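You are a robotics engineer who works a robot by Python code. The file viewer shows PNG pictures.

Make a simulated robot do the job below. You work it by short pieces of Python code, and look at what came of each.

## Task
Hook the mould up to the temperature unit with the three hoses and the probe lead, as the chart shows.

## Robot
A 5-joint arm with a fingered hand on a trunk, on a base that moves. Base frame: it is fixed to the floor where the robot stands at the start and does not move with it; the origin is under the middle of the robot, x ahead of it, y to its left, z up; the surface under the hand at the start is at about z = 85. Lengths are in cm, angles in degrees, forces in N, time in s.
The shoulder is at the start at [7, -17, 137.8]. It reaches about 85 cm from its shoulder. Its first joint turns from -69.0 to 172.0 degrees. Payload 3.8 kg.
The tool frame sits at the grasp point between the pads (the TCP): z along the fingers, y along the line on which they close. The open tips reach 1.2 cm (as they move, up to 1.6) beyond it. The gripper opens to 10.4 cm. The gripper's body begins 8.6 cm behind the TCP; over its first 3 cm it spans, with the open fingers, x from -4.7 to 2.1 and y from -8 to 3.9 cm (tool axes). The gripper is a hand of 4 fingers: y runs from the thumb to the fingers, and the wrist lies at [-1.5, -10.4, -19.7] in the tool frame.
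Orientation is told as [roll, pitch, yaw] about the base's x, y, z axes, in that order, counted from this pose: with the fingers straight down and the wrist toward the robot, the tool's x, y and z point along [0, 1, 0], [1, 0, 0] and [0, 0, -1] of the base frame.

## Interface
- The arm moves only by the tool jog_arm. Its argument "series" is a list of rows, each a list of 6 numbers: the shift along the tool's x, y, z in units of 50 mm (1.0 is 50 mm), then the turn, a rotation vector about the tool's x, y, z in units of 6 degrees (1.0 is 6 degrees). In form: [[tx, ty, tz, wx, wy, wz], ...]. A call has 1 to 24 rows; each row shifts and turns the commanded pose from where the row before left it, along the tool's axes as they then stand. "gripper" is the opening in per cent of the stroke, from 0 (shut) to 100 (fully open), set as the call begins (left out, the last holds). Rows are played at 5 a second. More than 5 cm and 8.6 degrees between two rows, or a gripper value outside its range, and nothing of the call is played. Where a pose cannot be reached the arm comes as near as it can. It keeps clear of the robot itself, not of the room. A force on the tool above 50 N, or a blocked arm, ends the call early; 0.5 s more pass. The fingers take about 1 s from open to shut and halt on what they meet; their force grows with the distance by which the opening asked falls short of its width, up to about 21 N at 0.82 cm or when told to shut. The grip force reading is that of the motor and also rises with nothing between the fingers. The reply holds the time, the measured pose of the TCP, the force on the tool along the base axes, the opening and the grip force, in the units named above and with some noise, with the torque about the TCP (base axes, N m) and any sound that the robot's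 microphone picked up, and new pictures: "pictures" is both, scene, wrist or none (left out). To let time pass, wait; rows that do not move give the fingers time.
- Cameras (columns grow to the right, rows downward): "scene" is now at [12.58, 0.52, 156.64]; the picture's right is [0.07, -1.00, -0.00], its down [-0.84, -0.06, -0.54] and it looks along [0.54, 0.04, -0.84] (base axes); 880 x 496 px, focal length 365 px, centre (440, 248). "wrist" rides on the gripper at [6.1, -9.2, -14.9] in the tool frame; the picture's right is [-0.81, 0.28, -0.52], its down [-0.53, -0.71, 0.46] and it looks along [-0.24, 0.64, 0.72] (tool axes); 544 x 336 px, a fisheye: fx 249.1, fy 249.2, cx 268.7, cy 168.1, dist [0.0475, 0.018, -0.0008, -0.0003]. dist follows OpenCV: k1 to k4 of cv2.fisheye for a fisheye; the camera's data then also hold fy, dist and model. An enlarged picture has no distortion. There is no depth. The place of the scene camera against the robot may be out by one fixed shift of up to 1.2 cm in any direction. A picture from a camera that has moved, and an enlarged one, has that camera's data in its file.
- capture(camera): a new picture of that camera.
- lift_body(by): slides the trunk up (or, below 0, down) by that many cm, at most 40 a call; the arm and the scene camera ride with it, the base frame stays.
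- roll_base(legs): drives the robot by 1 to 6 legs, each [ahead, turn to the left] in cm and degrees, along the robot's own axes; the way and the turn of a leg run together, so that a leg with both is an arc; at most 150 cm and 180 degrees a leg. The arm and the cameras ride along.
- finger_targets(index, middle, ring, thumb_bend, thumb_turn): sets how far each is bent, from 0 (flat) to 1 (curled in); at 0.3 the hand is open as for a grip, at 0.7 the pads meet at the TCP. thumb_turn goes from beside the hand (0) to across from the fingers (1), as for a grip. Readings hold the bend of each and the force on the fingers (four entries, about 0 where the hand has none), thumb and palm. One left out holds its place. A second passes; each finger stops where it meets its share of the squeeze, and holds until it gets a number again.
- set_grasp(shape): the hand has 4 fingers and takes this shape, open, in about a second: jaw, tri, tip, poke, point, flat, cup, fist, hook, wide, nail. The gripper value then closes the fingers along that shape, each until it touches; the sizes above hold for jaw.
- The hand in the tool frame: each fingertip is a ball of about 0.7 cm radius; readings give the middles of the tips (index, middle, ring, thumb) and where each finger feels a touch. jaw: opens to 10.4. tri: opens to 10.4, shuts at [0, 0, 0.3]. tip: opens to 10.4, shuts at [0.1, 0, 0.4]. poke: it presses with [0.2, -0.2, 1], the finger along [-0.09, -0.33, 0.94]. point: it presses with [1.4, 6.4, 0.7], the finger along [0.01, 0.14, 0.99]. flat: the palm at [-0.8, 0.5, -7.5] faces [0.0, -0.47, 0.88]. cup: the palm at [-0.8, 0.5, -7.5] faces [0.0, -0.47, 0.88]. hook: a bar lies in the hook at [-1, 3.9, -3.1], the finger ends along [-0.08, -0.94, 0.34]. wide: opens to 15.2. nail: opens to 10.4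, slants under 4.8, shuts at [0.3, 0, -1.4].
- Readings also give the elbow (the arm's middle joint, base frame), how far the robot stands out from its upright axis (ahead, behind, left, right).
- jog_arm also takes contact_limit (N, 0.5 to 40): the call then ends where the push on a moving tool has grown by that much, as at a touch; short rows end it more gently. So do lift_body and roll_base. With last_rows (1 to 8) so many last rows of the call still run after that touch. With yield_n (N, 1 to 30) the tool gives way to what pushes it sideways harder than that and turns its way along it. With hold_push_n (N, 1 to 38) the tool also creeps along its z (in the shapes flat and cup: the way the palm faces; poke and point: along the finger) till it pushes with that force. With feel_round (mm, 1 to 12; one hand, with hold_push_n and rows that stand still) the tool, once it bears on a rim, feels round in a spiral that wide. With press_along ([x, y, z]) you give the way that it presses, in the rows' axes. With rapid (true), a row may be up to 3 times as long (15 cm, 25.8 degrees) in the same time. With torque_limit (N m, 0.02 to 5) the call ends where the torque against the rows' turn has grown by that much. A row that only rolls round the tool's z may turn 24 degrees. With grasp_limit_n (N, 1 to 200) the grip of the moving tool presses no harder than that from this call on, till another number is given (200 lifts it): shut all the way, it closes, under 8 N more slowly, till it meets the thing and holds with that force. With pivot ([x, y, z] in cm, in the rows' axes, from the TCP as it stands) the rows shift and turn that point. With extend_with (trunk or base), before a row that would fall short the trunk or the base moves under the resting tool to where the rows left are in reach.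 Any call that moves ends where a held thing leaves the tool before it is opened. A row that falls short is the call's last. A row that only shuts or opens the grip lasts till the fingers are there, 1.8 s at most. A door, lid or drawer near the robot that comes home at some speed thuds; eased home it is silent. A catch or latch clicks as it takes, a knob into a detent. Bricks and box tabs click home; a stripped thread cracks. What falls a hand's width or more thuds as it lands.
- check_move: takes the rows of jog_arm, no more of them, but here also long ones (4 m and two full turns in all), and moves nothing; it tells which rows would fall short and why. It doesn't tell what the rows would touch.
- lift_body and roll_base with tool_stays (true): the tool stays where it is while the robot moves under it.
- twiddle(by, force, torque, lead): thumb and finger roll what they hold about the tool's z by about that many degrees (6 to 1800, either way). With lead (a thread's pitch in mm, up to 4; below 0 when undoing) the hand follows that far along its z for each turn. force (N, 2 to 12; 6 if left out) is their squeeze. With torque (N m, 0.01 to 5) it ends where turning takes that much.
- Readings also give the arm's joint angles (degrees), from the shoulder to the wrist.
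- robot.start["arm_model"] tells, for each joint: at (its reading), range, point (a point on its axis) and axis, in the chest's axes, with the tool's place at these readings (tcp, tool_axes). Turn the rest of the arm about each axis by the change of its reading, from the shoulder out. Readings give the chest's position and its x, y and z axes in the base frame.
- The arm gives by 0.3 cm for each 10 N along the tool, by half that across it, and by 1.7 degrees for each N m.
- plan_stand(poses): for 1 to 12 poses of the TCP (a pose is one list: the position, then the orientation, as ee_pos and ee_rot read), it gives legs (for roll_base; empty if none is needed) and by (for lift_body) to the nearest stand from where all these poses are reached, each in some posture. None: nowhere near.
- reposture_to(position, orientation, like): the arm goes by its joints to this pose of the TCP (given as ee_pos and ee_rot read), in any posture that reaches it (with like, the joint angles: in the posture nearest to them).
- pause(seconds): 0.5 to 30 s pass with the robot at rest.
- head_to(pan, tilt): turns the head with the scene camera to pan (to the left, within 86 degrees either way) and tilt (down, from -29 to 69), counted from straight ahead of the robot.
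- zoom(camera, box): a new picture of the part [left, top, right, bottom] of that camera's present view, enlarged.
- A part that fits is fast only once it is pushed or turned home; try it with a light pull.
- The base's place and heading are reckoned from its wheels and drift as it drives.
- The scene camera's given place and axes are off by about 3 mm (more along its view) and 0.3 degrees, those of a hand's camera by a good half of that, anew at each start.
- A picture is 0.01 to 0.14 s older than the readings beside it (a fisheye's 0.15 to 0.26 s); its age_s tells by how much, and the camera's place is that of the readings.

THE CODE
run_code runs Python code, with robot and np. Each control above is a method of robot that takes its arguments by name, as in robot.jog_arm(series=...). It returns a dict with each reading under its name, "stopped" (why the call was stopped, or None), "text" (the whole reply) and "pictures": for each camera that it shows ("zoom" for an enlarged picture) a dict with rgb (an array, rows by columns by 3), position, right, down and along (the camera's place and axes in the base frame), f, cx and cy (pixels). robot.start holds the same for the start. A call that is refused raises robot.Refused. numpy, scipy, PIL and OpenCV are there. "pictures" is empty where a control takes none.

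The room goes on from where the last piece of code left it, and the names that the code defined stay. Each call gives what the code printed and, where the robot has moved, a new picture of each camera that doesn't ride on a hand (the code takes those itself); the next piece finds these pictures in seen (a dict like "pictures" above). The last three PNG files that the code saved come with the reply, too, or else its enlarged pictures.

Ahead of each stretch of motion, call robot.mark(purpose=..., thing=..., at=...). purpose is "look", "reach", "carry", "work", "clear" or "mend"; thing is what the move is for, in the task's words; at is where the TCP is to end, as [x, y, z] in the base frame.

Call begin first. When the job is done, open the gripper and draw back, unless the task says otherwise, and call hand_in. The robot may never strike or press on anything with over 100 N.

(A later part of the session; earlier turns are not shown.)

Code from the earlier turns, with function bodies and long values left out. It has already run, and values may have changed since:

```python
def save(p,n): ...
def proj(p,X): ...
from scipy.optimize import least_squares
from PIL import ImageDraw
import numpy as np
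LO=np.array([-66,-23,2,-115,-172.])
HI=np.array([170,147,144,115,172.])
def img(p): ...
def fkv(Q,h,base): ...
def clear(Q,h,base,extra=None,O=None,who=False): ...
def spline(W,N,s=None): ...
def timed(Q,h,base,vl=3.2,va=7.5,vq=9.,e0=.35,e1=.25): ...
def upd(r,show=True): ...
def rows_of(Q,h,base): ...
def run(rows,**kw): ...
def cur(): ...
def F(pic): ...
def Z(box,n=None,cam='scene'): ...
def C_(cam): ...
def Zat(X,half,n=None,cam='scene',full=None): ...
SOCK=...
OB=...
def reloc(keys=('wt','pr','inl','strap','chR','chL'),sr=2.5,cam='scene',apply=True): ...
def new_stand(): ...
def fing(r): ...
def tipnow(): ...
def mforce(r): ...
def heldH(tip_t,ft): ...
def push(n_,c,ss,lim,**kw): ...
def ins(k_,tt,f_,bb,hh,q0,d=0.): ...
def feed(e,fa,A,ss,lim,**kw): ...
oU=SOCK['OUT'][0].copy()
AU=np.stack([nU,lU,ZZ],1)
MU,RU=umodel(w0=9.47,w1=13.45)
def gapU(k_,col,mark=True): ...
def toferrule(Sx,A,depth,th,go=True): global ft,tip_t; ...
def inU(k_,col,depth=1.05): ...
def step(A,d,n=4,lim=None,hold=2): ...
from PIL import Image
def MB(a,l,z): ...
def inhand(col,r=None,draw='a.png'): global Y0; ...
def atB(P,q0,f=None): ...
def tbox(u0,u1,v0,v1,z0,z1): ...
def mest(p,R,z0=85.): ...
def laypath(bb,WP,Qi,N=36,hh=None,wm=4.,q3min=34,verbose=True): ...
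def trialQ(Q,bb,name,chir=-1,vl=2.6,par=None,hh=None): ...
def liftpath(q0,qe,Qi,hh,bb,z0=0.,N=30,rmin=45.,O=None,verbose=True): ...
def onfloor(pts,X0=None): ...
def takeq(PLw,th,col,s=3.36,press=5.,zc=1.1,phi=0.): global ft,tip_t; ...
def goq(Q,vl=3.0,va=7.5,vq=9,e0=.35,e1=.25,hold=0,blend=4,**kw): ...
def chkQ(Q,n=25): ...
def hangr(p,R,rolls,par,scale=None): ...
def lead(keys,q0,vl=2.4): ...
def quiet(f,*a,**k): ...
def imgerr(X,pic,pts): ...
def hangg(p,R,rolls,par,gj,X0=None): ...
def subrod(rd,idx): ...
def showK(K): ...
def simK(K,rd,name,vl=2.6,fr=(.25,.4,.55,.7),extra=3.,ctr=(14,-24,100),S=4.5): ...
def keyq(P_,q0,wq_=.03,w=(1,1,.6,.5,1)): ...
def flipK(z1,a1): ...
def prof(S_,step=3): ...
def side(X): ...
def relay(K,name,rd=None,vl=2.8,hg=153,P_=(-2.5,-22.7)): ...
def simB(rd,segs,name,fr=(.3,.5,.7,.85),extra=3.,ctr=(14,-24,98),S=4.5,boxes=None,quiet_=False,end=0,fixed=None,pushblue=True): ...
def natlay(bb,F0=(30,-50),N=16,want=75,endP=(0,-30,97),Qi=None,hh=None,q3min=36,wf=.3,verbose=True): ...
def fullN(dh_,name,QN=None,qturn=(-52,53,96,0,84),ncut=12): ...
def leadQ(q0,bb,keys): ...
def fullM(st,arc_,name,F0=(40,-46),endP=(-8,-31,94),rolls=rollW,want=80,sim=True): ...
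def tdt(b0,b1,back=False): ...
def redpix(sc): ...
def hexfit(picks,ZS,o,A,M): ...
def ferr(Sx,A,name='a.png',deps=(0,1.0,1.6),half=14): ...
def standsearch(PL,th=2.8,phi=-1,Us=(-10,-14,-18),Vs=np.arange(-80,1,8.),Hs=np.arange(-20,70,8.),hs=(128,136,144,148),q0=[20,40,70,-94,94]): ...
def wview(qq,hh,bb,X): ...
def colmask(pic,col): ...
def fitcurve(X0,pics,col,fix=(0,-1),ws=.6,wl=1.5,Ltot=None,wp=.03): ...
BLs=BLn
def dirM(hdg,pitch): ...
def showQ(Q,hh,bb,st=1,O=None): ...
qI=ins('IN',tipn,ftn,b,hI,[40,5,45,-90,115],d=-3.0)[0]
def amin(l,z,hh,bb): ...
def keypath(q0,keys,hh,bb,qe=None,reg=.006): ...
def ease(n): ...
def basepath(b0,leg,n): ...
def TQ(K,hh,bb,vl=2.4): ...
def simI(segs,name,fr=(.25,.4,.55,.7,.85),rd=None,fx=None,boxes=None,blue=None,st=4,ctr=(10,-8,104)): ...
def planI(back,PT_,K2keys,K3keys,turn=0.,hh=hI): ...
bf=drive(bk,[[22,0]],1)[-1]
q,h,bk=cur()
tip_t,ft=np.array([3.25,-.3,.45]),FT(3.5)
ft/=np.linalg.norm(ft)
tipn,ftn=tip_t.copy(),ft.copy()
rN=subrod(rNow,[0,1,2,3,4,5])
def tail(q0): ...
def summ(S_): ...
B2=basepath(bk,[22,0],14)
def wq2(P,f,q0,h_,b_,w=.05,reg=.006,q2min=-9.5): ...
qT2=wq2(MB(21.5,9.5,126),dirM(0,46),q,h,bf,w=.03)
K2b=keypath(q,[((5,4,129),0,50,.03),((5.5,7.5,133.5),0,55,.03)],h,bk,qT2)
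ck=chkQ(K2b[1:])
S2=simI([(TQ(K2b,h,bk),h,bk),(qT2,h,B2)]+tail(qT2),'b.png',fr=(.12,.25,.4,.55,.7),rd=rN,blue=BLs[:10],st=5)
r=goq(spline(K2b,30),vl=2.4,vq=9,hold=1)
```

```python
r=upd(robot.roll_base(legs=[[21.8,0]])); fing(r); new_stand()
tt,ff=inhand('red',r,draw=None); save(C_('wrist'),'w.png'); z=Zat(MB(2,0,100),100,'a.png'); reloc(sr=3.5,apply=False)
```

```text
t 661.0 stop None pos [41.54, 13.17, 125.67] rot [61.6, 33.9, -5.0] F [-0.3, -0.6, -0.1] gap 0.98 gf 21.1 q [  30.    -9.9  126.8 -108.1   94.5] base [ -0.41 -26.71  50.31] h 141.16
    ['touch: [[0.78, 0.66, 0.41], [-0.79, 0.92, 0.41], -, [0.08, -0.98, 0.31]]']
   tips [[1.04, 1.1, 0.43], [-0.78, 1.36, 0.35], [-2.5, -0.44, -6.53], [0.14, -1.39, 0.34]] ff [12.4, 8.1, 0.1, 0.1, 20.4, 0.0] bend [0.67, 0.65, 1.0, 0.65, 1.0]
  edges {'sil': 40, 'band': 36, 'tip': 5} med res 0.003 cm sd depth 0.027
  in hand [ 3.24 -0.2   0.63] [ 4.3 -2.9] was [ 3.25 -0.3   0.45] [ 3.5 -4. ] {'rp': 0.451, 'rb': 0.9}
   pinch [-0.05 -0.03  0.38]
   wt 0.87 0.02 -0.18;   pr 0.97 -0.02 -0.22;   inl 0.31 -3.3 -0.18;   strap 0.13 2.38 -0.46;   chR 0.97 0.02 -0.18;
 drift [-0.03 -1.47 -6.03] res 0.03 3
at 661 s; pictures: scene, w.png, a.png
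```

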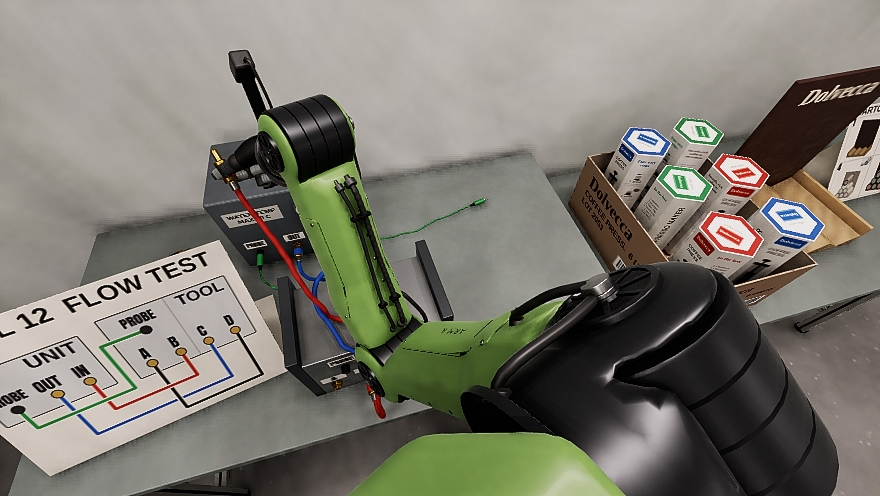

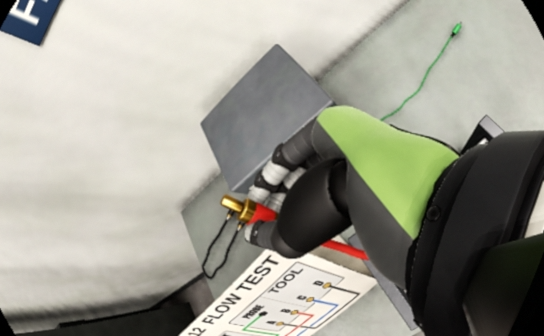

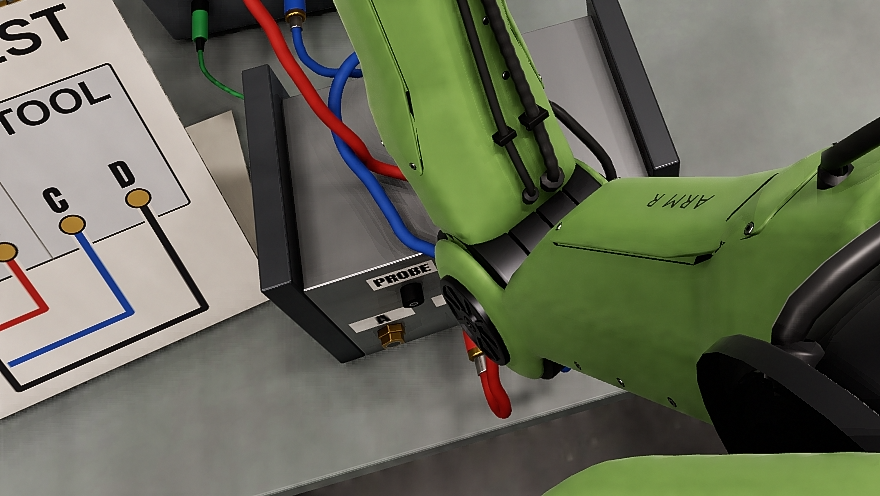

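```python
reloc(sr=3.5)
tip_t,ft=(tt+tip_t)/2,(ff+ft)/2; ft/=np.linalg.norm(ft); tipn,ftn=tip_t.copy(),ft.copy()
q,h,b=cur(); qI1=ins('IN',tipn,ftn,b,h,qI,d=-2.1)[0]
k3=[((28,6.5,118),-3,28,.05),((32,5,113),-3,16,.05),((28.5,3.5,106),0,4,.05),((27.5,3,97.5),-3,-4,.08)]
K3=keypath(q,k3,h,b,qI1); showQ(spline(K3,16),h,b,O={k:OB[k] for k in OB if not k.startswith('blue')}); ck=chkQ(K3[1:]); print(ck)
```

```text
wt 0.87 0.02 -0.18;   pr 0.97 -0.02 -0.22;   inl 0.31 -3.3 -0.18;   strap 0.13 2.38 -0.46;   chR 0.97 0.02 -0.18;
 drift [-0.03 -1.47 -6.03] res 0.03 3
[  30  -10  127 -108   94] [ 21.3   9.2 125.9] hdgM 18 pitch 48 phi 55 {}
[  29   -8  124 -108  100] [ 22.4   8.5 123.6] hdgM 12 pitch 43 phi 57 {}
[  29   -7  120 -108  106] [ 23.5   7.8 121.4] hdgM 6 pitch 38 phi 58 {}
[  30   -5  116 -108  111] [ 25.    7.1 119.5] hdgM 2 pitch 34 phi 58 {}
[  32   -4  110 -108  115] [ 26.9   6.7 118.3] hdgM -2 pitch 30 phi 57 {}
[  36   -2  103 -108  118] [ 29.3   6.4 118. ] hdgM -4 pitch 27 phi 55 {}
[  41   -1   96 -108  119] [ 31.7   6.2 117.8] hdgM -5 pitch 24 phi 53 {}
[  43    0   89 -108  119] [ 32.7   5.6 116. ] hdgM -4 pitch 21 phi 50 {}
[  39    0   87 -108  118] [ 31.    4.5 110.6] hdgM -2 pitch 15 phi 45 {}
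[  33    0   85 -108  116] [ 27.5   3.1 104. ] hdgM 0 pitch 9 phi 41 {}
[  32    0   80 -108  116] [ 26.    2.5 100.4] hdgM 0 pitch 3 phi 39 {}
[  35    0   72 -108  117] [26.3  2.6 98.8] hdgM -1 pitch -1 phi 37 {}
[  39    0   65 -106  119] [27.2  2.9 97.9] hdgM -3 pitch -4 phi 36 {}
[  40    0   59 -102  120] [27.9  3.1 96.4] hdgM -4 pitch -4 phi 35 {}
[ 39   0  55 -96 120] [28.2  3.1 93.9] hdgM -4 pitch -2 phi 36 {'unit': 2.4}
[ 37   0  53 -89 119] [28.2  2.9 91.1] hdgM -3 pitch 0 phi 37 {'unit': 0.0, 'gauge': 2.4, 'sIN': 2.1}
ok
at 661 s; pictures: scene, 1322_zoom.png, 1323_zoom.png, 1324_zoom.png
```

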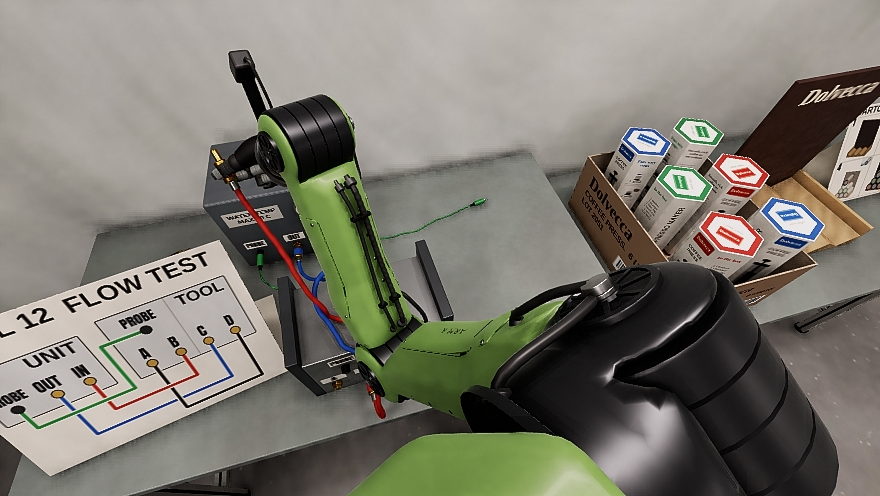

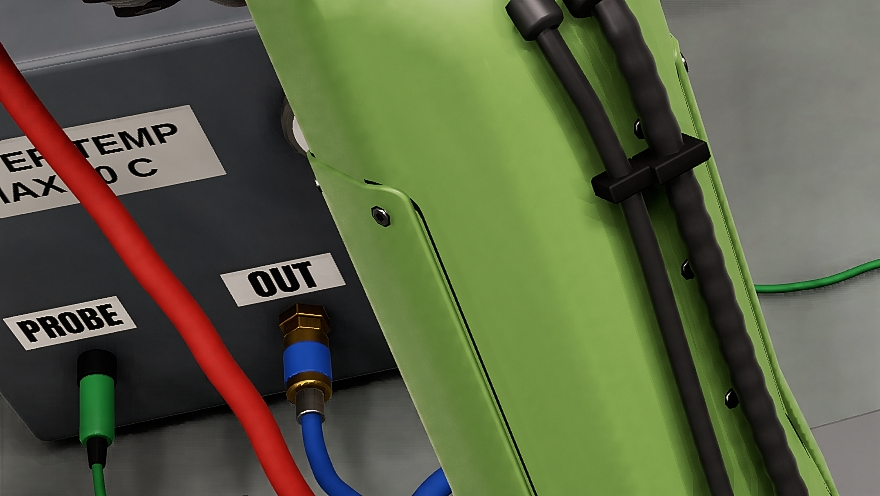

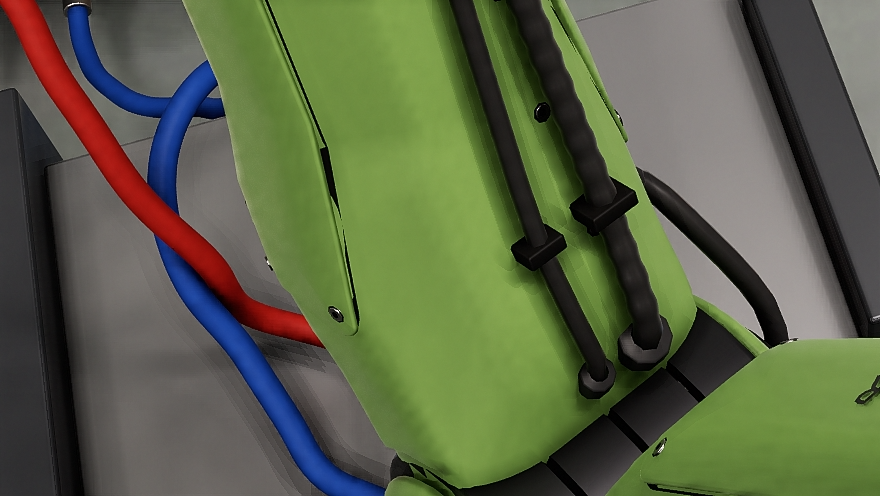

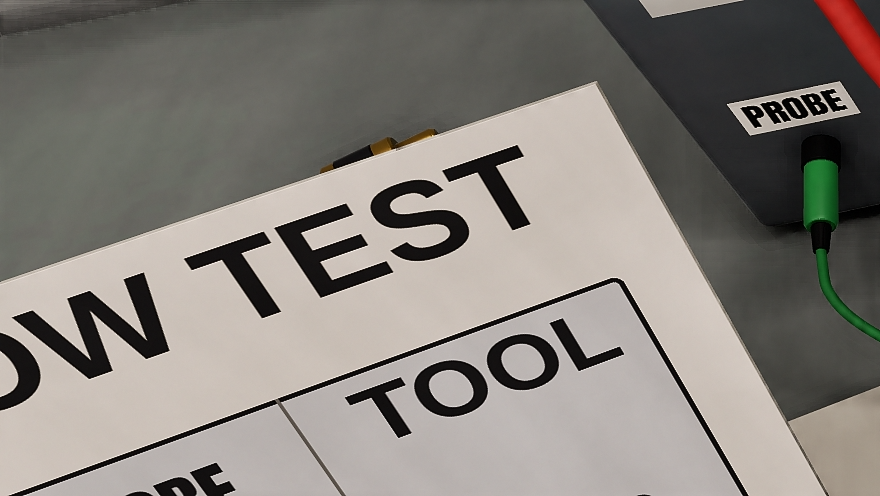

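```python
wfK=C_('wrist'); zK=Z([185,205,265,290],'b.png','wrist')
Qd=timed(spline(K3,40),h,b,vl=2.4,vq=9,e1=.2); zz=fkv(Qd,h,b)[0][:,2]; n1=int(np.argmax(zz<96.5)); print(len(Qd),n1,zz[n1])
r=run(rows_of(Qd[:n1+1],h,b)); fing(r)
wf=C_('wrist'); save(wf,'w.png'); tt,ff=inhand('red',r)
```

```text
23 19 94.55802391022056
t 665.3 stop None pos [50.34, 10.94, 94.53] rot [-2.1, 35.9, -71.0] F [0.2, 0.2, 0.2] gap 1.05 gf 20.8 q [ 39.6   0.2  55.9 -97.6 119.9] base [ -0.53 -26.83  50.31] h 141.1
    ['touch: [[0.83, 0.79, 0.44], [-1.01, 0.76, 0.29], -, [0.1, -1.01, 0.26]]', "joints allow a turn about the tool's z of: [0.0, 0.0]"]
   tips [[0.85, 1.17, 0.33], [-1.04, 1.26, 0.33], [-2.5, -0.44, -6.53], [0.14, -1.39, 0.34]] ff [12.3, 7.5, 0.0, 0.0, 19.9, 0.1] bend [0.66, 0.66, 1.0, 0.65, 1.0]
  edges {'sil': 40, 'band': 37, 'tip': 5} med res 0.004 cm sd depth 0.022
  in hand [ 3.26 -0.13  0.66] [ 6.3 -1.6] was [ 3.24 -0.25  0.54] [ 3.9 -3.5] {'rp': 0.441, 'rb': 0.903}
   pinch [-0.02 -0.04  0.3 ]
at 665 s; pictures: scene, b.png, w.png, a.png
```

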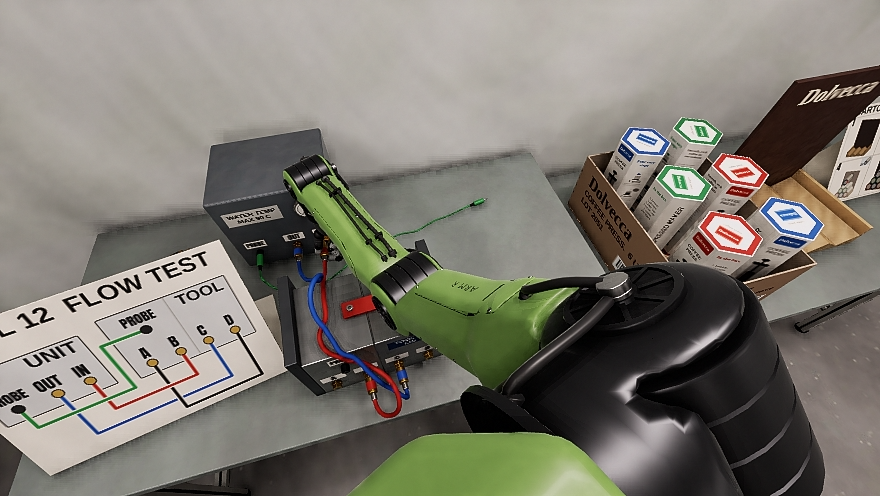

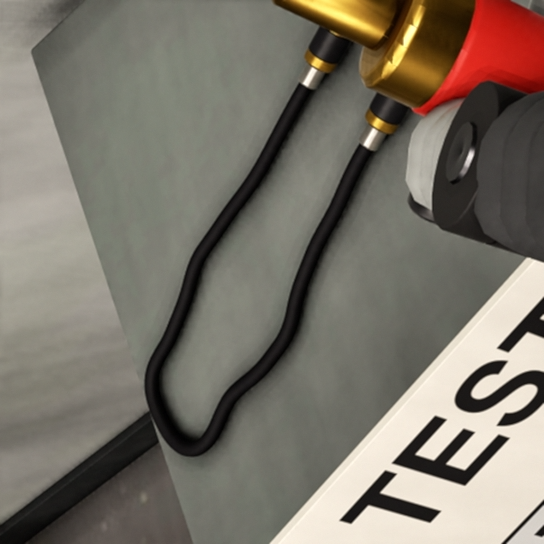

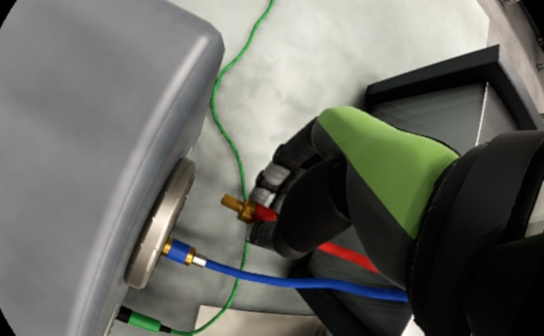

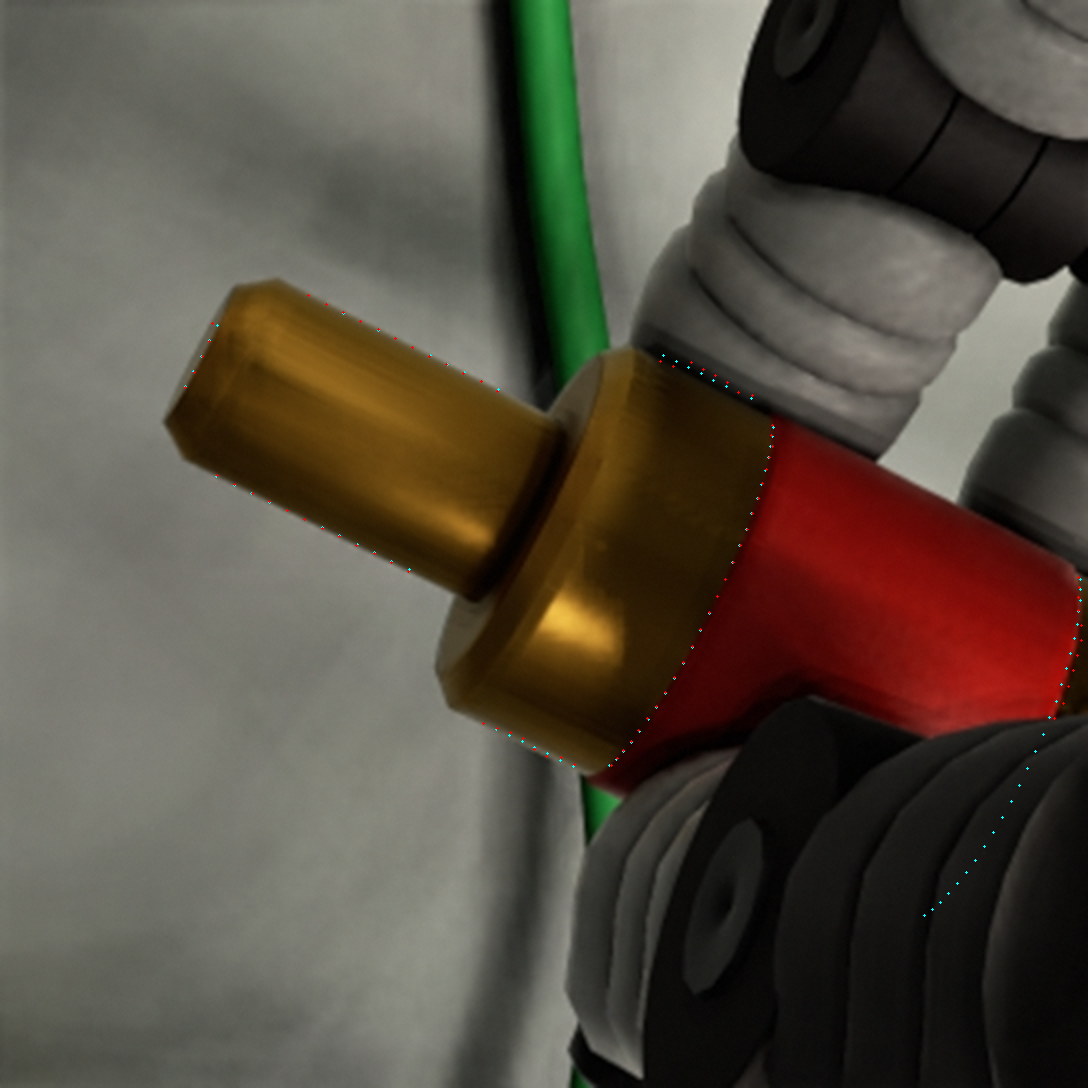

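```python
tip_t,ft=tt.copy(),ff.copy(); q,h,b=cur()
qI1=ins('IN',tip_t,ft,b,h,qI,d=-2.2)[0]; Qd=np.array([q+(qI1-q)*w for w in (0,.2,.45,.7,.9,1)]); print(clear(Qd,h,b,heldH(tip_t,ft),O={k:OB[k] for k in ('unit','gauge','mould','plateR')},who=True))
r=run(rows_of(Qd,h,b)+[[0]*6]*2,contact_limit=4); fing(r)
save(C_('wrist'),'w.png')
e,fa,tt,ff=gapU('IN','red')
```

```text
{'unit': (0.9, (5, 5)), 'gauge': (2.8, (5, 5))}
t 667.3 stop None pos [50.24, 10.95, 91.01] rot [5.1, 38.8, -66.3] F [-0.1, -0.4, 0.6] gap 1.12 gf 21.2 q [ 34.2   0.4  58.1 -88.  119.4] base [ -0.52 -26.81  50.31] h 141.1
    ['mean force: [-0.28, -0.1, 0.14]', 'touch: [[0.54, 0.82, 0.43], [-0.97, 0.81, 0.32], -, [-0.1, -0.92, 0.3]]', "joints allow a turn about the tool's z of: [0.0, 0.0]"]
   tips [[0.54, 1.22, 0.48], [-1.04, 1.26, 0.33], [-2.5, -0.44, -6.53], [-0.05, -1.42, 0.29]] ff [12.4, 7.7, 0.0, 0.0, 20.3, 0.0] bend [0.66, 0.66, 1.0, 0.65, 1.0]
  face: n 135 med 0.004 offset [ 0.09  0.01  0.23 -0.03  0.03 -0.19] sd [0.   0.01 0.01]
  face: n 91 med 0.002 offset [-0.    0.   -0.01  0.07  0.05  0.02] sd [0.   0.01 0.02]
  edges {'sil': 40, 'band': 27, 'tip': 5} med res 0.002 cm sd depth 0.029
  in hand [ 3.08 -0.11  0.71] [ 7.8 -1.2] was [ 3.26 -0.13  0.66] [ 6.3 -1.6] {}
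  edges {'sil': 40, 'band': 28, 'tip': 5} med res 0.002 cm sd depth 0.018
  in hand [ 3.08 -0.11  0.71] [ 7.9 -1.1] was [ 3.26 -0.13  0.66] [ 6.3 -1.6] {'rp': 0.442, 'rb': 0.901}
tip-socket [-2.47 -0.09 -0.2 ]
tip-socket [-2.47 -0.09 -0.2 ]
yaw/pitch [ 0.88 -1.52] cam [-0.93 -3.08 17.92]
at 667 s; pictures: scene, w.png, a.png, b.png
```

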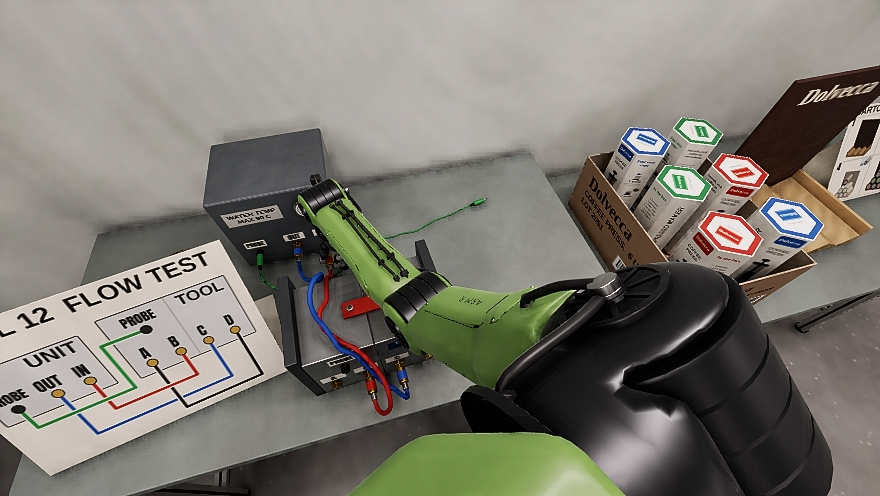

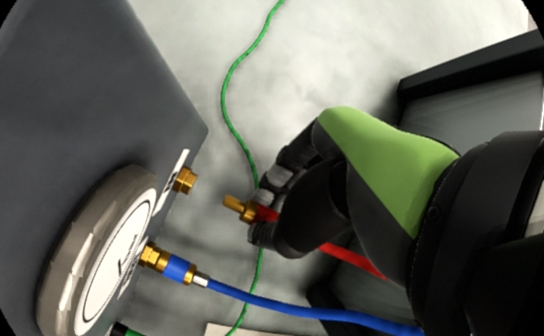

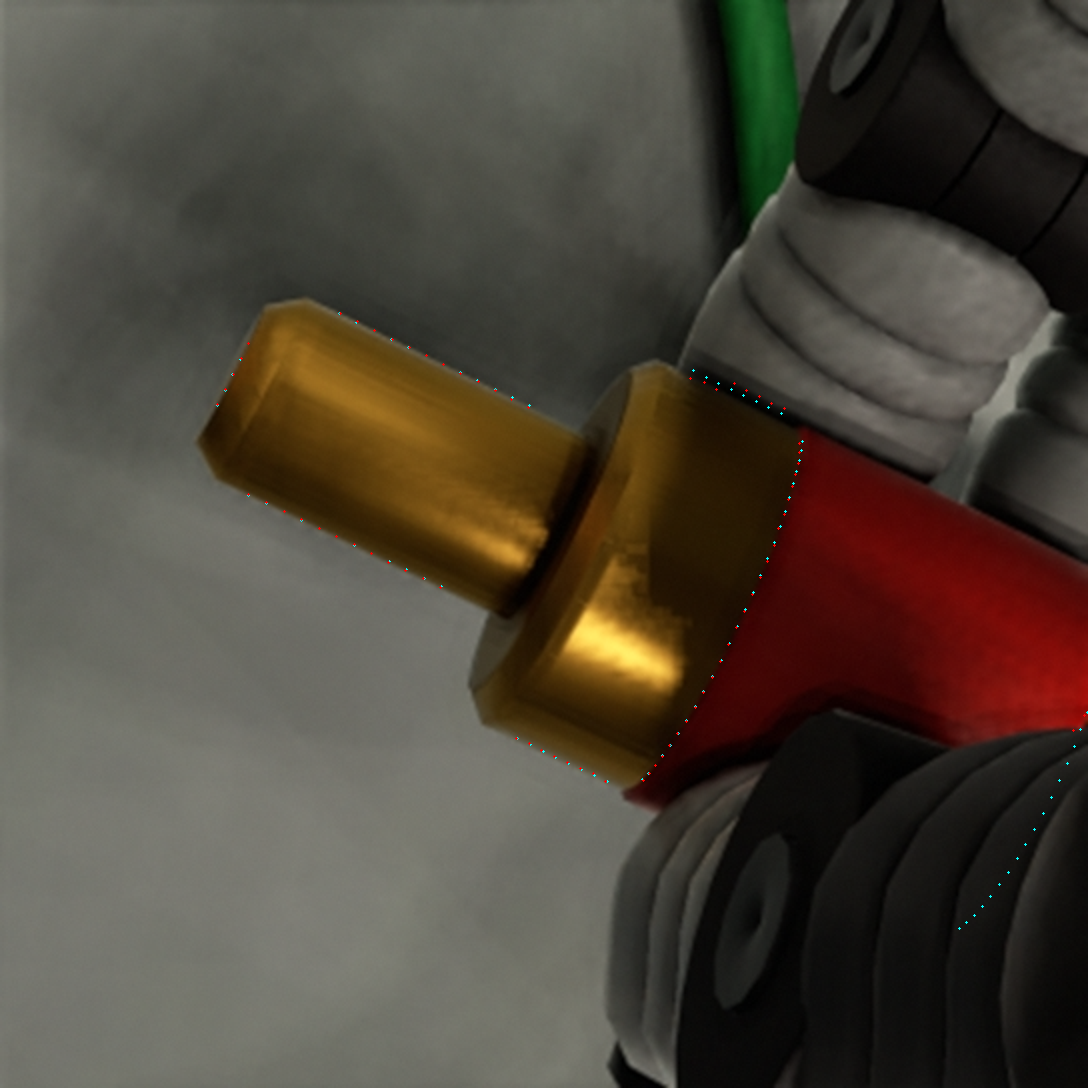

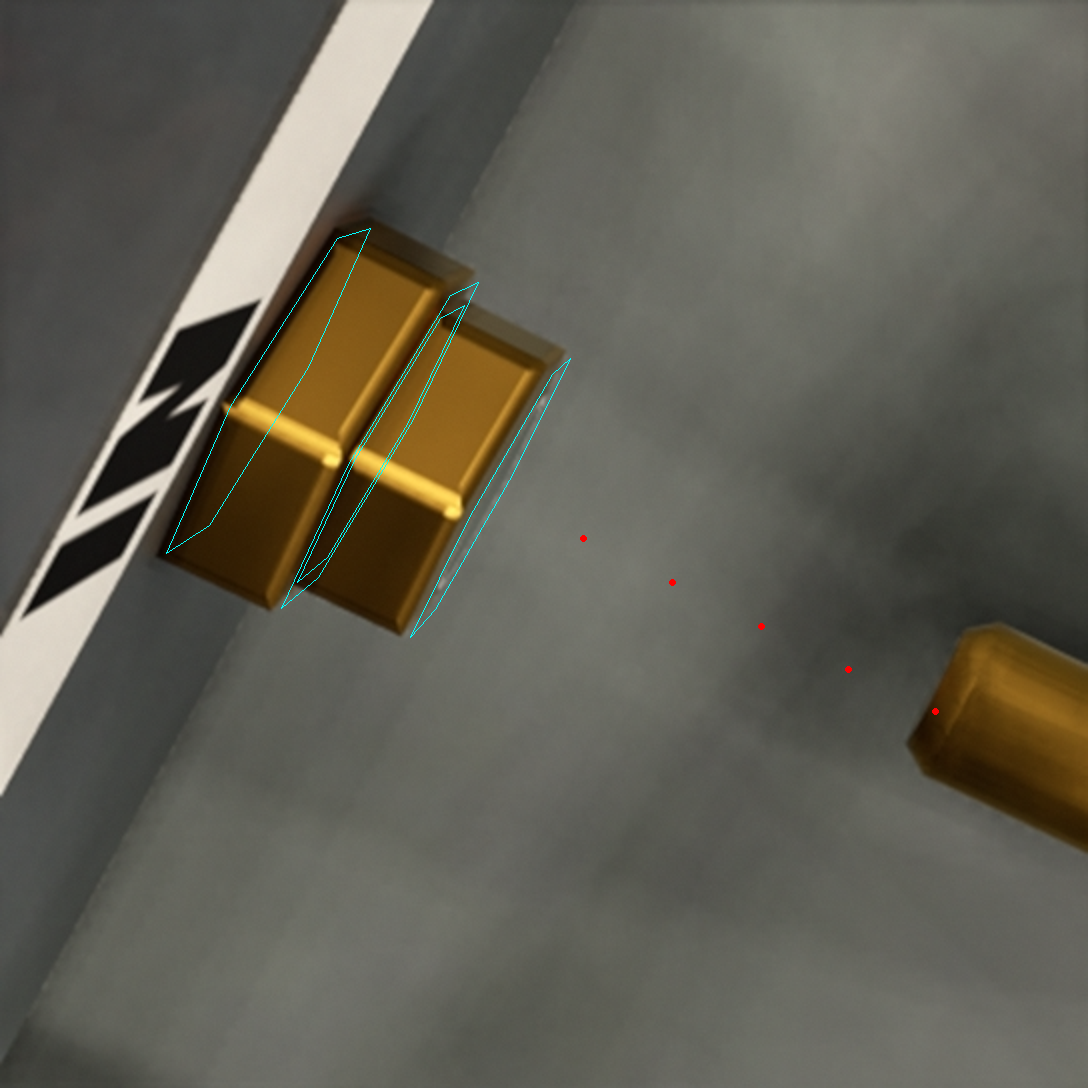

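```python
tip_t,ft=tt.copy(),ff.copy()
AI=AU.copy(); SI_=oU+AU@(MU['IN']+[.12,.02,.22]); e=np.array([-2.47,-.09,-.25]); t00=tipnow()
robot.mark(purpose='work',thing='red hose',at=[float(x) for x in fkv(*cur())[0]+3.5*AI[:,0]])
r=feed(e,fa,AI,[.4,.9,1.4,1.9,2.25,2.5,2.75,3.0,3.25,3.5,3.7],lim=5); fing(r)
print('depth',AI.T@(tipnow()-t00)+e)
wf=C_('wrist'); save(wf,'w.png'); z=Zat(SI_-1.2*AI[:,0],45,'a.png','wrist',wf)
```

```text
t 670.0 stop stopped in row 11: the force on the tool changed by as much as was asked; the commanded pose now lies on the row's line, as far along as the tool got pos [53.2, 12.32, 91.13] rot [7.1, 38.9, -66.2] F [-0.7, -1.1, -0.3] gap 1.11 gf 21.5 q [ 39.9   1.3  47.8 -82.  119.9] base [ -0.52 -26.83  50.31] h 141.1
    ['touch: [[0.65, 0.84, 0.4], [-0.95, 0.93, 0.23], -, [-0.25, -0.96, 0.32]]', "joints allow a turn about the tool's z of: [0.0, 0.0]", "stopped in row 11: the force on the tool changed by as much as was asked; the commanded pose now lies on the row's line, as far along as the tool got"]
moved [ 3.1  -0.02  0.19] F [-1.03 -0.8  -0.3 ] [13.3, 7.7, 0.1, 0.1, 19.6, 0.0]
   tips [[0.54, 1.22, 0.48], [-1.04, 1.26, 0.33], [-2.5, -0.44, -6.53], [-0.24, -1.37, 0.27]] ff [13.3, 7.7, 0.1, 0.1, 19.6, 0.0] bend [0.66, 0.66, 1.0, 0.65, 1.0]
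depth [ 0.63 -0.11 -0.06]
at 670 s; pictures: scene, w.png, a.png
```

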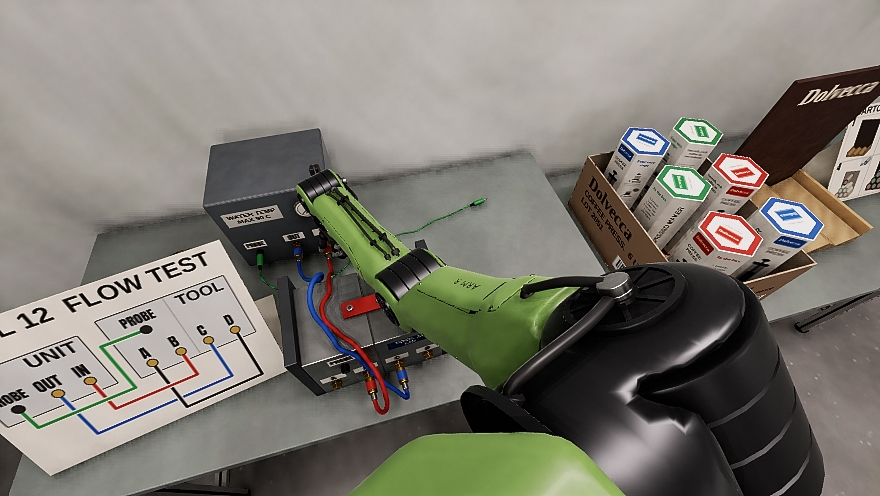

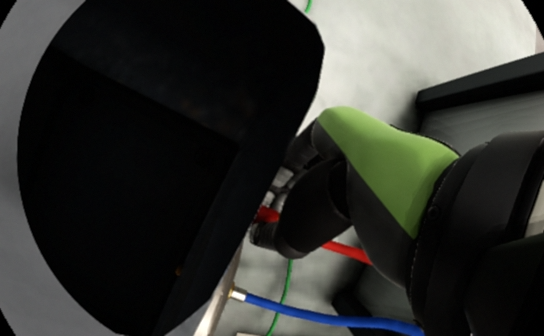

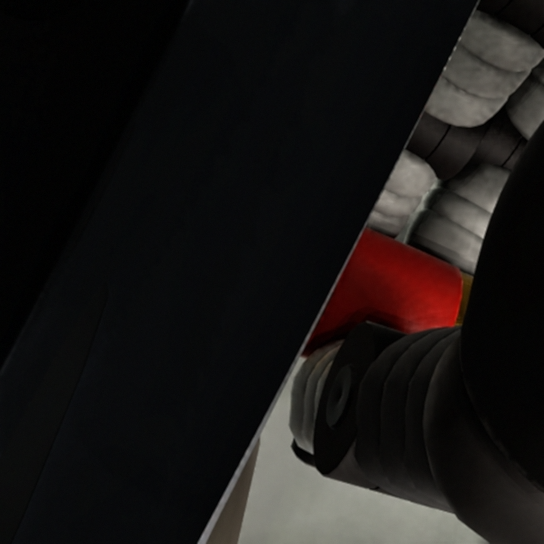

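```python
r=push(AI[:,0],AI@[0,.06,.1],[.2,.4,.6,.8,.95,1.1],lim=11); fing(r)
print('depth',AI.T@(tipnow()-t00)+e)
ferr(SOCK['IN'][0],AI,half=16)
```

```text
t 671.5 stop None pos [53.66, 12.63, 91.26] rot [6.2, 38.3, -66.7] F [-8.2, -6.7, -1.5] gap 0.96 gf 21.1 q [ 42.6   1.4  42.7 -80.3 119.8] base [ -0.78 -27.19  50.3 ] h 141.18
    ['touch: [[1.06, 0.78, 0.42], [-0.96, 0.95, 0.37], -, [-0.25, -0.9, 0.34]]', "joints allow a turn about the tool's z of: [0.0, 0.0]"]
moved 0.26 -0.09 -0.04 F along/left/up -10.0 -3.5 -1.5 [13.8, 8.7, 0.0, 0.1, 19.2, 0.1]
   tips [[0.96, 1.16, 0.32], [-0.95, 1.27, 0.37], [-2.5, -0.44, -6.53], [-0.38, -1.36, 0.32]] ff [13.8, 8.7, 0.0, 0.1, 19.2, 0.1] bend [0.66, 0.65, 1.0, 0.65, 1.0]
depth [ 0.89 -0.2  -0.1 ]
at 671 s; pictures: scene, a.png
```

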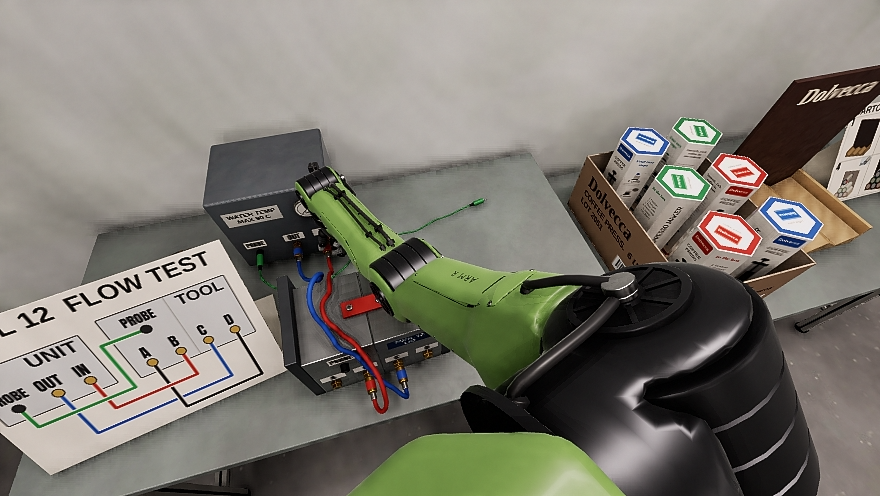

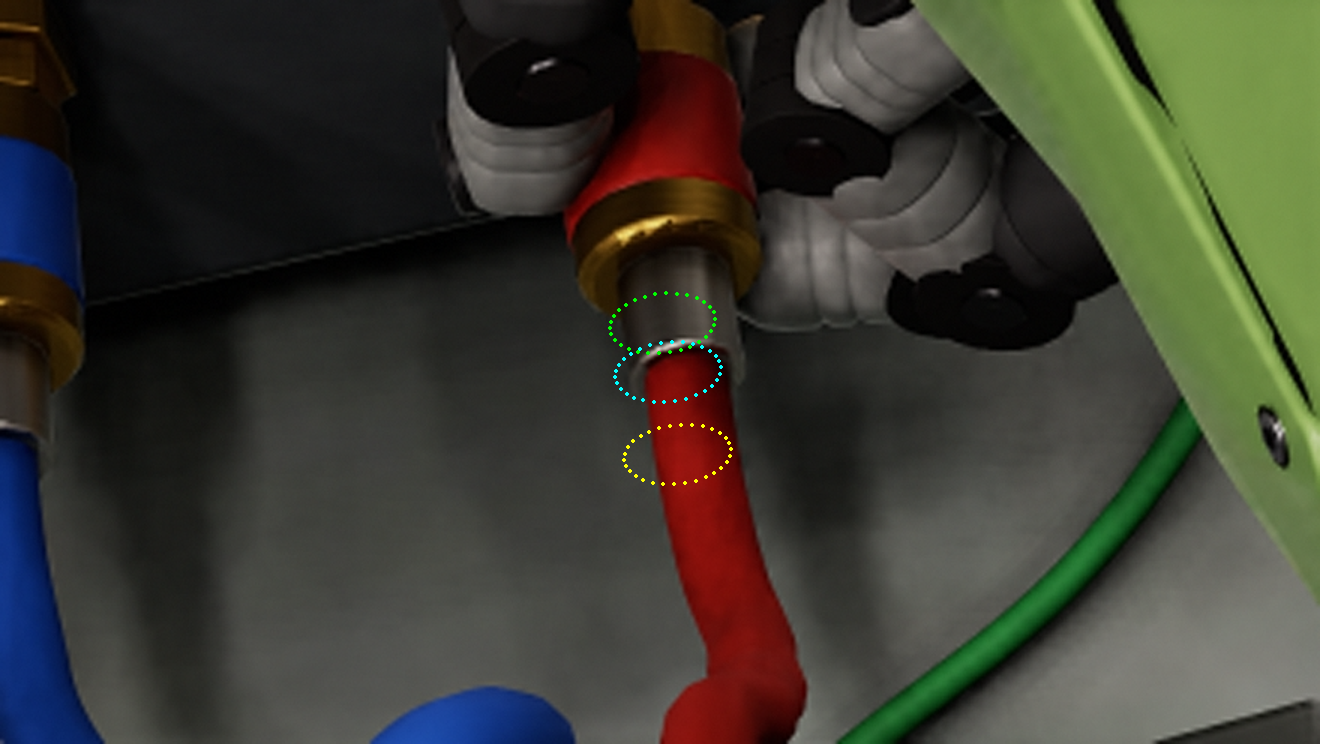

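```python
r=step(AI,[-.6,-.12,-.08],n=2,hold=1)
print('depth',AI.T@(tipnow()-t00)+e)
toferrule(SI_,AI,.9,5.,go=False)
sc=C_('scene'); z=Zat((SOCK['IN'][0]+SOCK['OUT'][0])/2-3.5*AI[:,0],22,None,'scene',sc); im=img(z).resize((1760,992),Image.BICUBIC); d=ImageDraw.Draw(im)
for k_,dep,col in (('IN',1.0,'cyan'),('OUT',1.6,'lime')):
    for a in np.radians(np.arange(0,360,12)):
        u,v=proj(F(z),SOCK[k_][0]+(dep-5.8)*AI[:,0]+.5*(np.cos(a)*AI[:,1]+np.sin(a)*AI[:,2]))[0]*2; d.ellipse([u-1.5,v-1.5,u+1.5,v+1.5],fill=col)
im.save('a.png')
```

```text
t 672.1 stop None pos [53.51, 12.5, 91.23] rot [6.8, 38.6, -66.2] F [-1.7, -1.8, -1.5] gap 0.95 gf 21.1 q [ 41.2   1.4  45.5 -81.2 119.8] base [ -0.56 -27.    50.32] h 141.12
    ['touch: [[1.04, 0.93, 0.35], [-0.95, 0.88, 0.4], -, [-0.11, -0.91, 0.32]]', "joints allow a turn about the tool's z of: [0.0, 0.0]"]
cmd [-0.6  -0.12 -0.08] moved [0.04 0.01 0.09] F [-2.21 -1.12 -1.5 ] ff 13.1 19.7 [0.96, 1.16, 0.32] [-0.13, -1.35, 0.29]
depth [ 0.93 -0.19 -0.01]
[-2.82  0.39  0.18] [ 36.3    0.38  55.09 -87.16 117.4 ] [19.8 -0.  38.6] {'table': (3.8, (0, 17)), 'unit': (0.3, (2, 5)), 'gauge': (0.9, (0, 9)), 'sOUT': (4.0, (0, 18)), 'sIN': (0.8, (0, 16)), 'pOUT': (3.3, (6, 18)), 'blue3': (0.9, (6, 22))}
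at 672 s; pictures: scene, a.png
```

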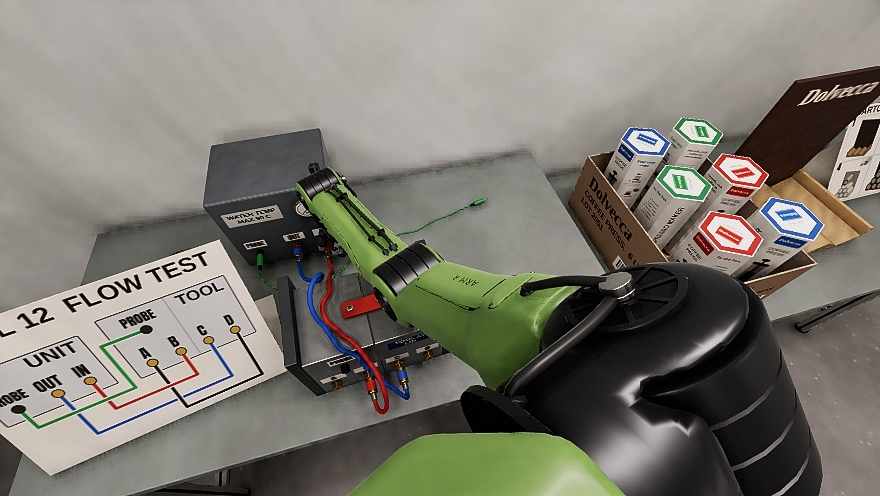

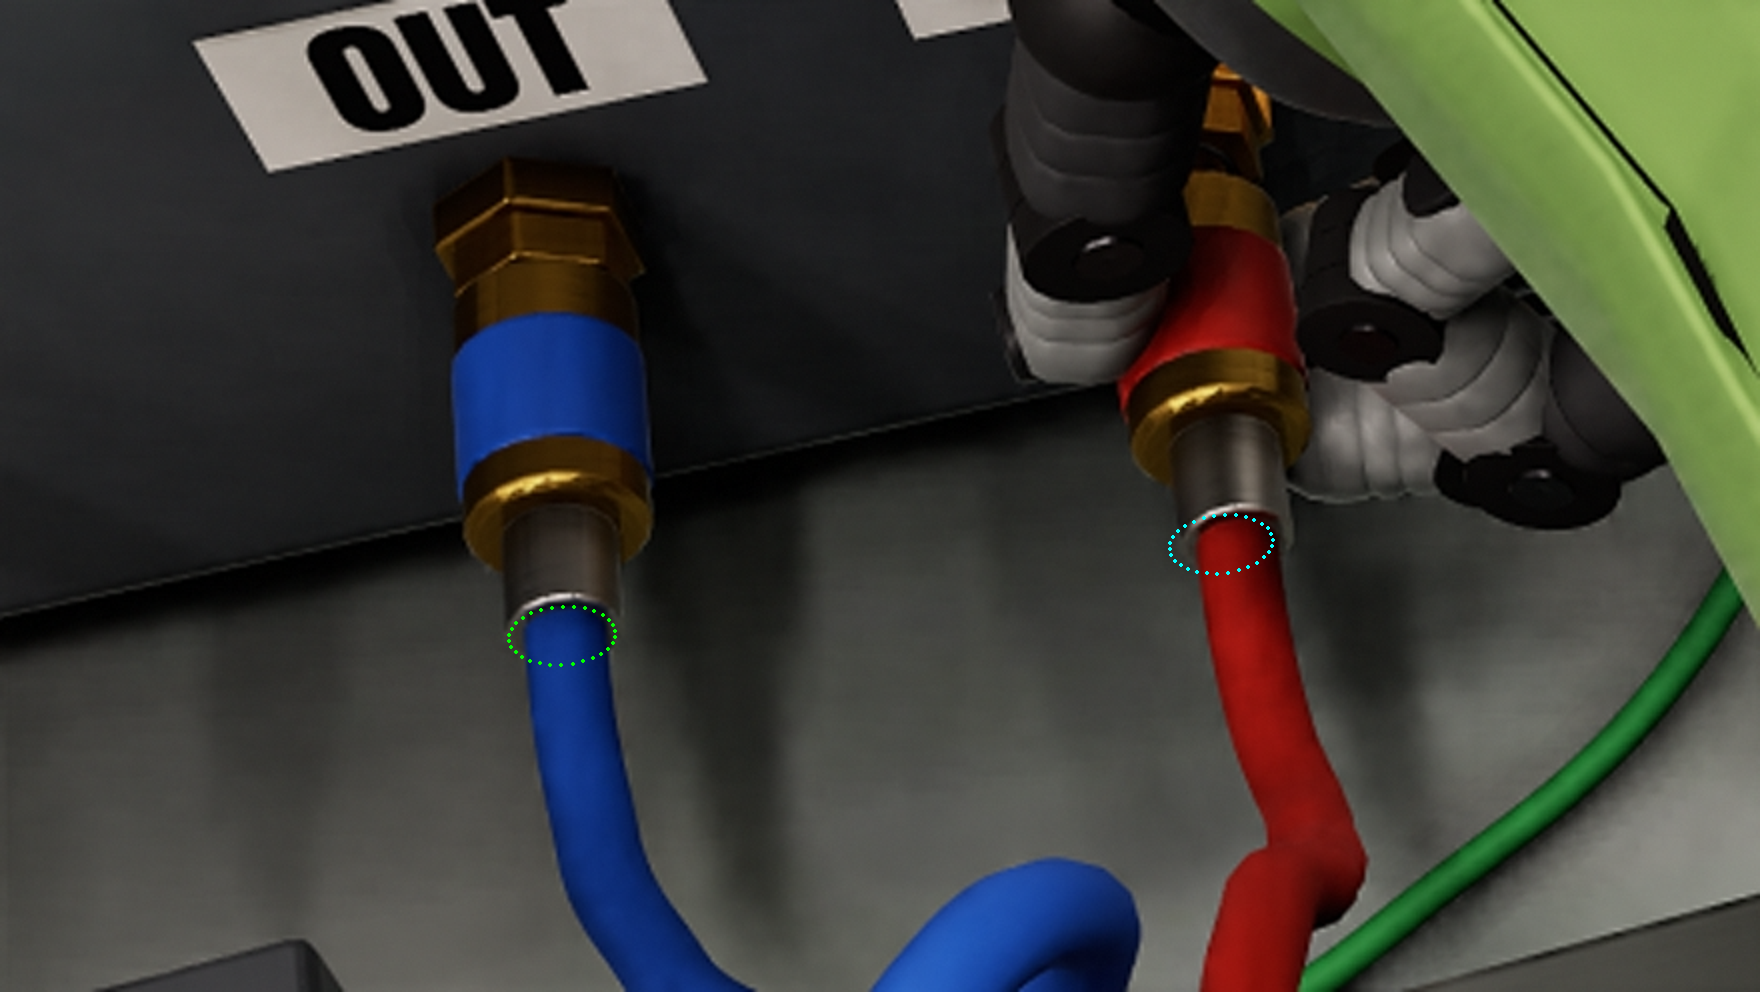

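```python
r=toferrule(SI_,AI,.9,5.)
wf=C_('wrist'); save(wf,'w.png'); tt,ff=inU('IN','red',1.0); print('F',AI.T@mforce(r))
```

```text
[-2.82  0.39  0.18] [ 36.3    0.38  55.09 -87.16 117.4 ] [19.8 -0.  38.6] {'table': (3.8, (0, 17)), 'unit': (0.3, (2, 5)), 'gauge': (0.9, (0, 9)), 'sOUT': (4.0, (0, 18)), 'sIN': (0.8, (0, 16)), 'pOUT': (3.3, (6, 18)), 'blue3': (0.9, (6, 22))}
t 675.3 stop None pos [51.01, 11.79, 91.53] rot [5.4, 38.7, -64.2] F [-0.6, 0.6, 0.2] gap 2.7 gf 0.1 q [ 36.5   0.4  54.8 -86.7 117.5] base [ -0.58 -26.99  50.31] h 141.12
    ['mean force: [0.05, 0.17, -0.24]', "joints allow a turn about the tool's z of: [0.0, 0.0]"]
   tips [[0.96, 2.1, 0.43], [-1.01, 2.17, 0.44], [-2.44, -0.73, -5.55], [0.03, -2.2, 0.29]] ff [0.1, 0.1, 0.0, 0.0, 0.0, 0.0] bend [0.59, 0.59, 0.95, 0.6, 1.0]
  face: n 59 med 0.003 offset [ 0.06  0.1   0.2   0.03  0.05 -0.15] sd [0.   0.01 0.02]
  edges {'sil': 24, 'band': 52, 'tip': 0} med res 0.005 cm sd depth 0.058
  tip in tool [5.65 0.35 0.77] [5.4 0.5] tip-socket [ 1.   -0.01 -0.05] dir [ 1.   -0.   -0.01]
  shoulder in tool [1.07 0.32 0.33] ferrule [0.57 0.31 0.29] socket axis at ferrule [0.57 0.29 0.28]
F [ 0.1   0.14 -0.24]
at 675 s; pictures: scene, w.png, a.png
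```

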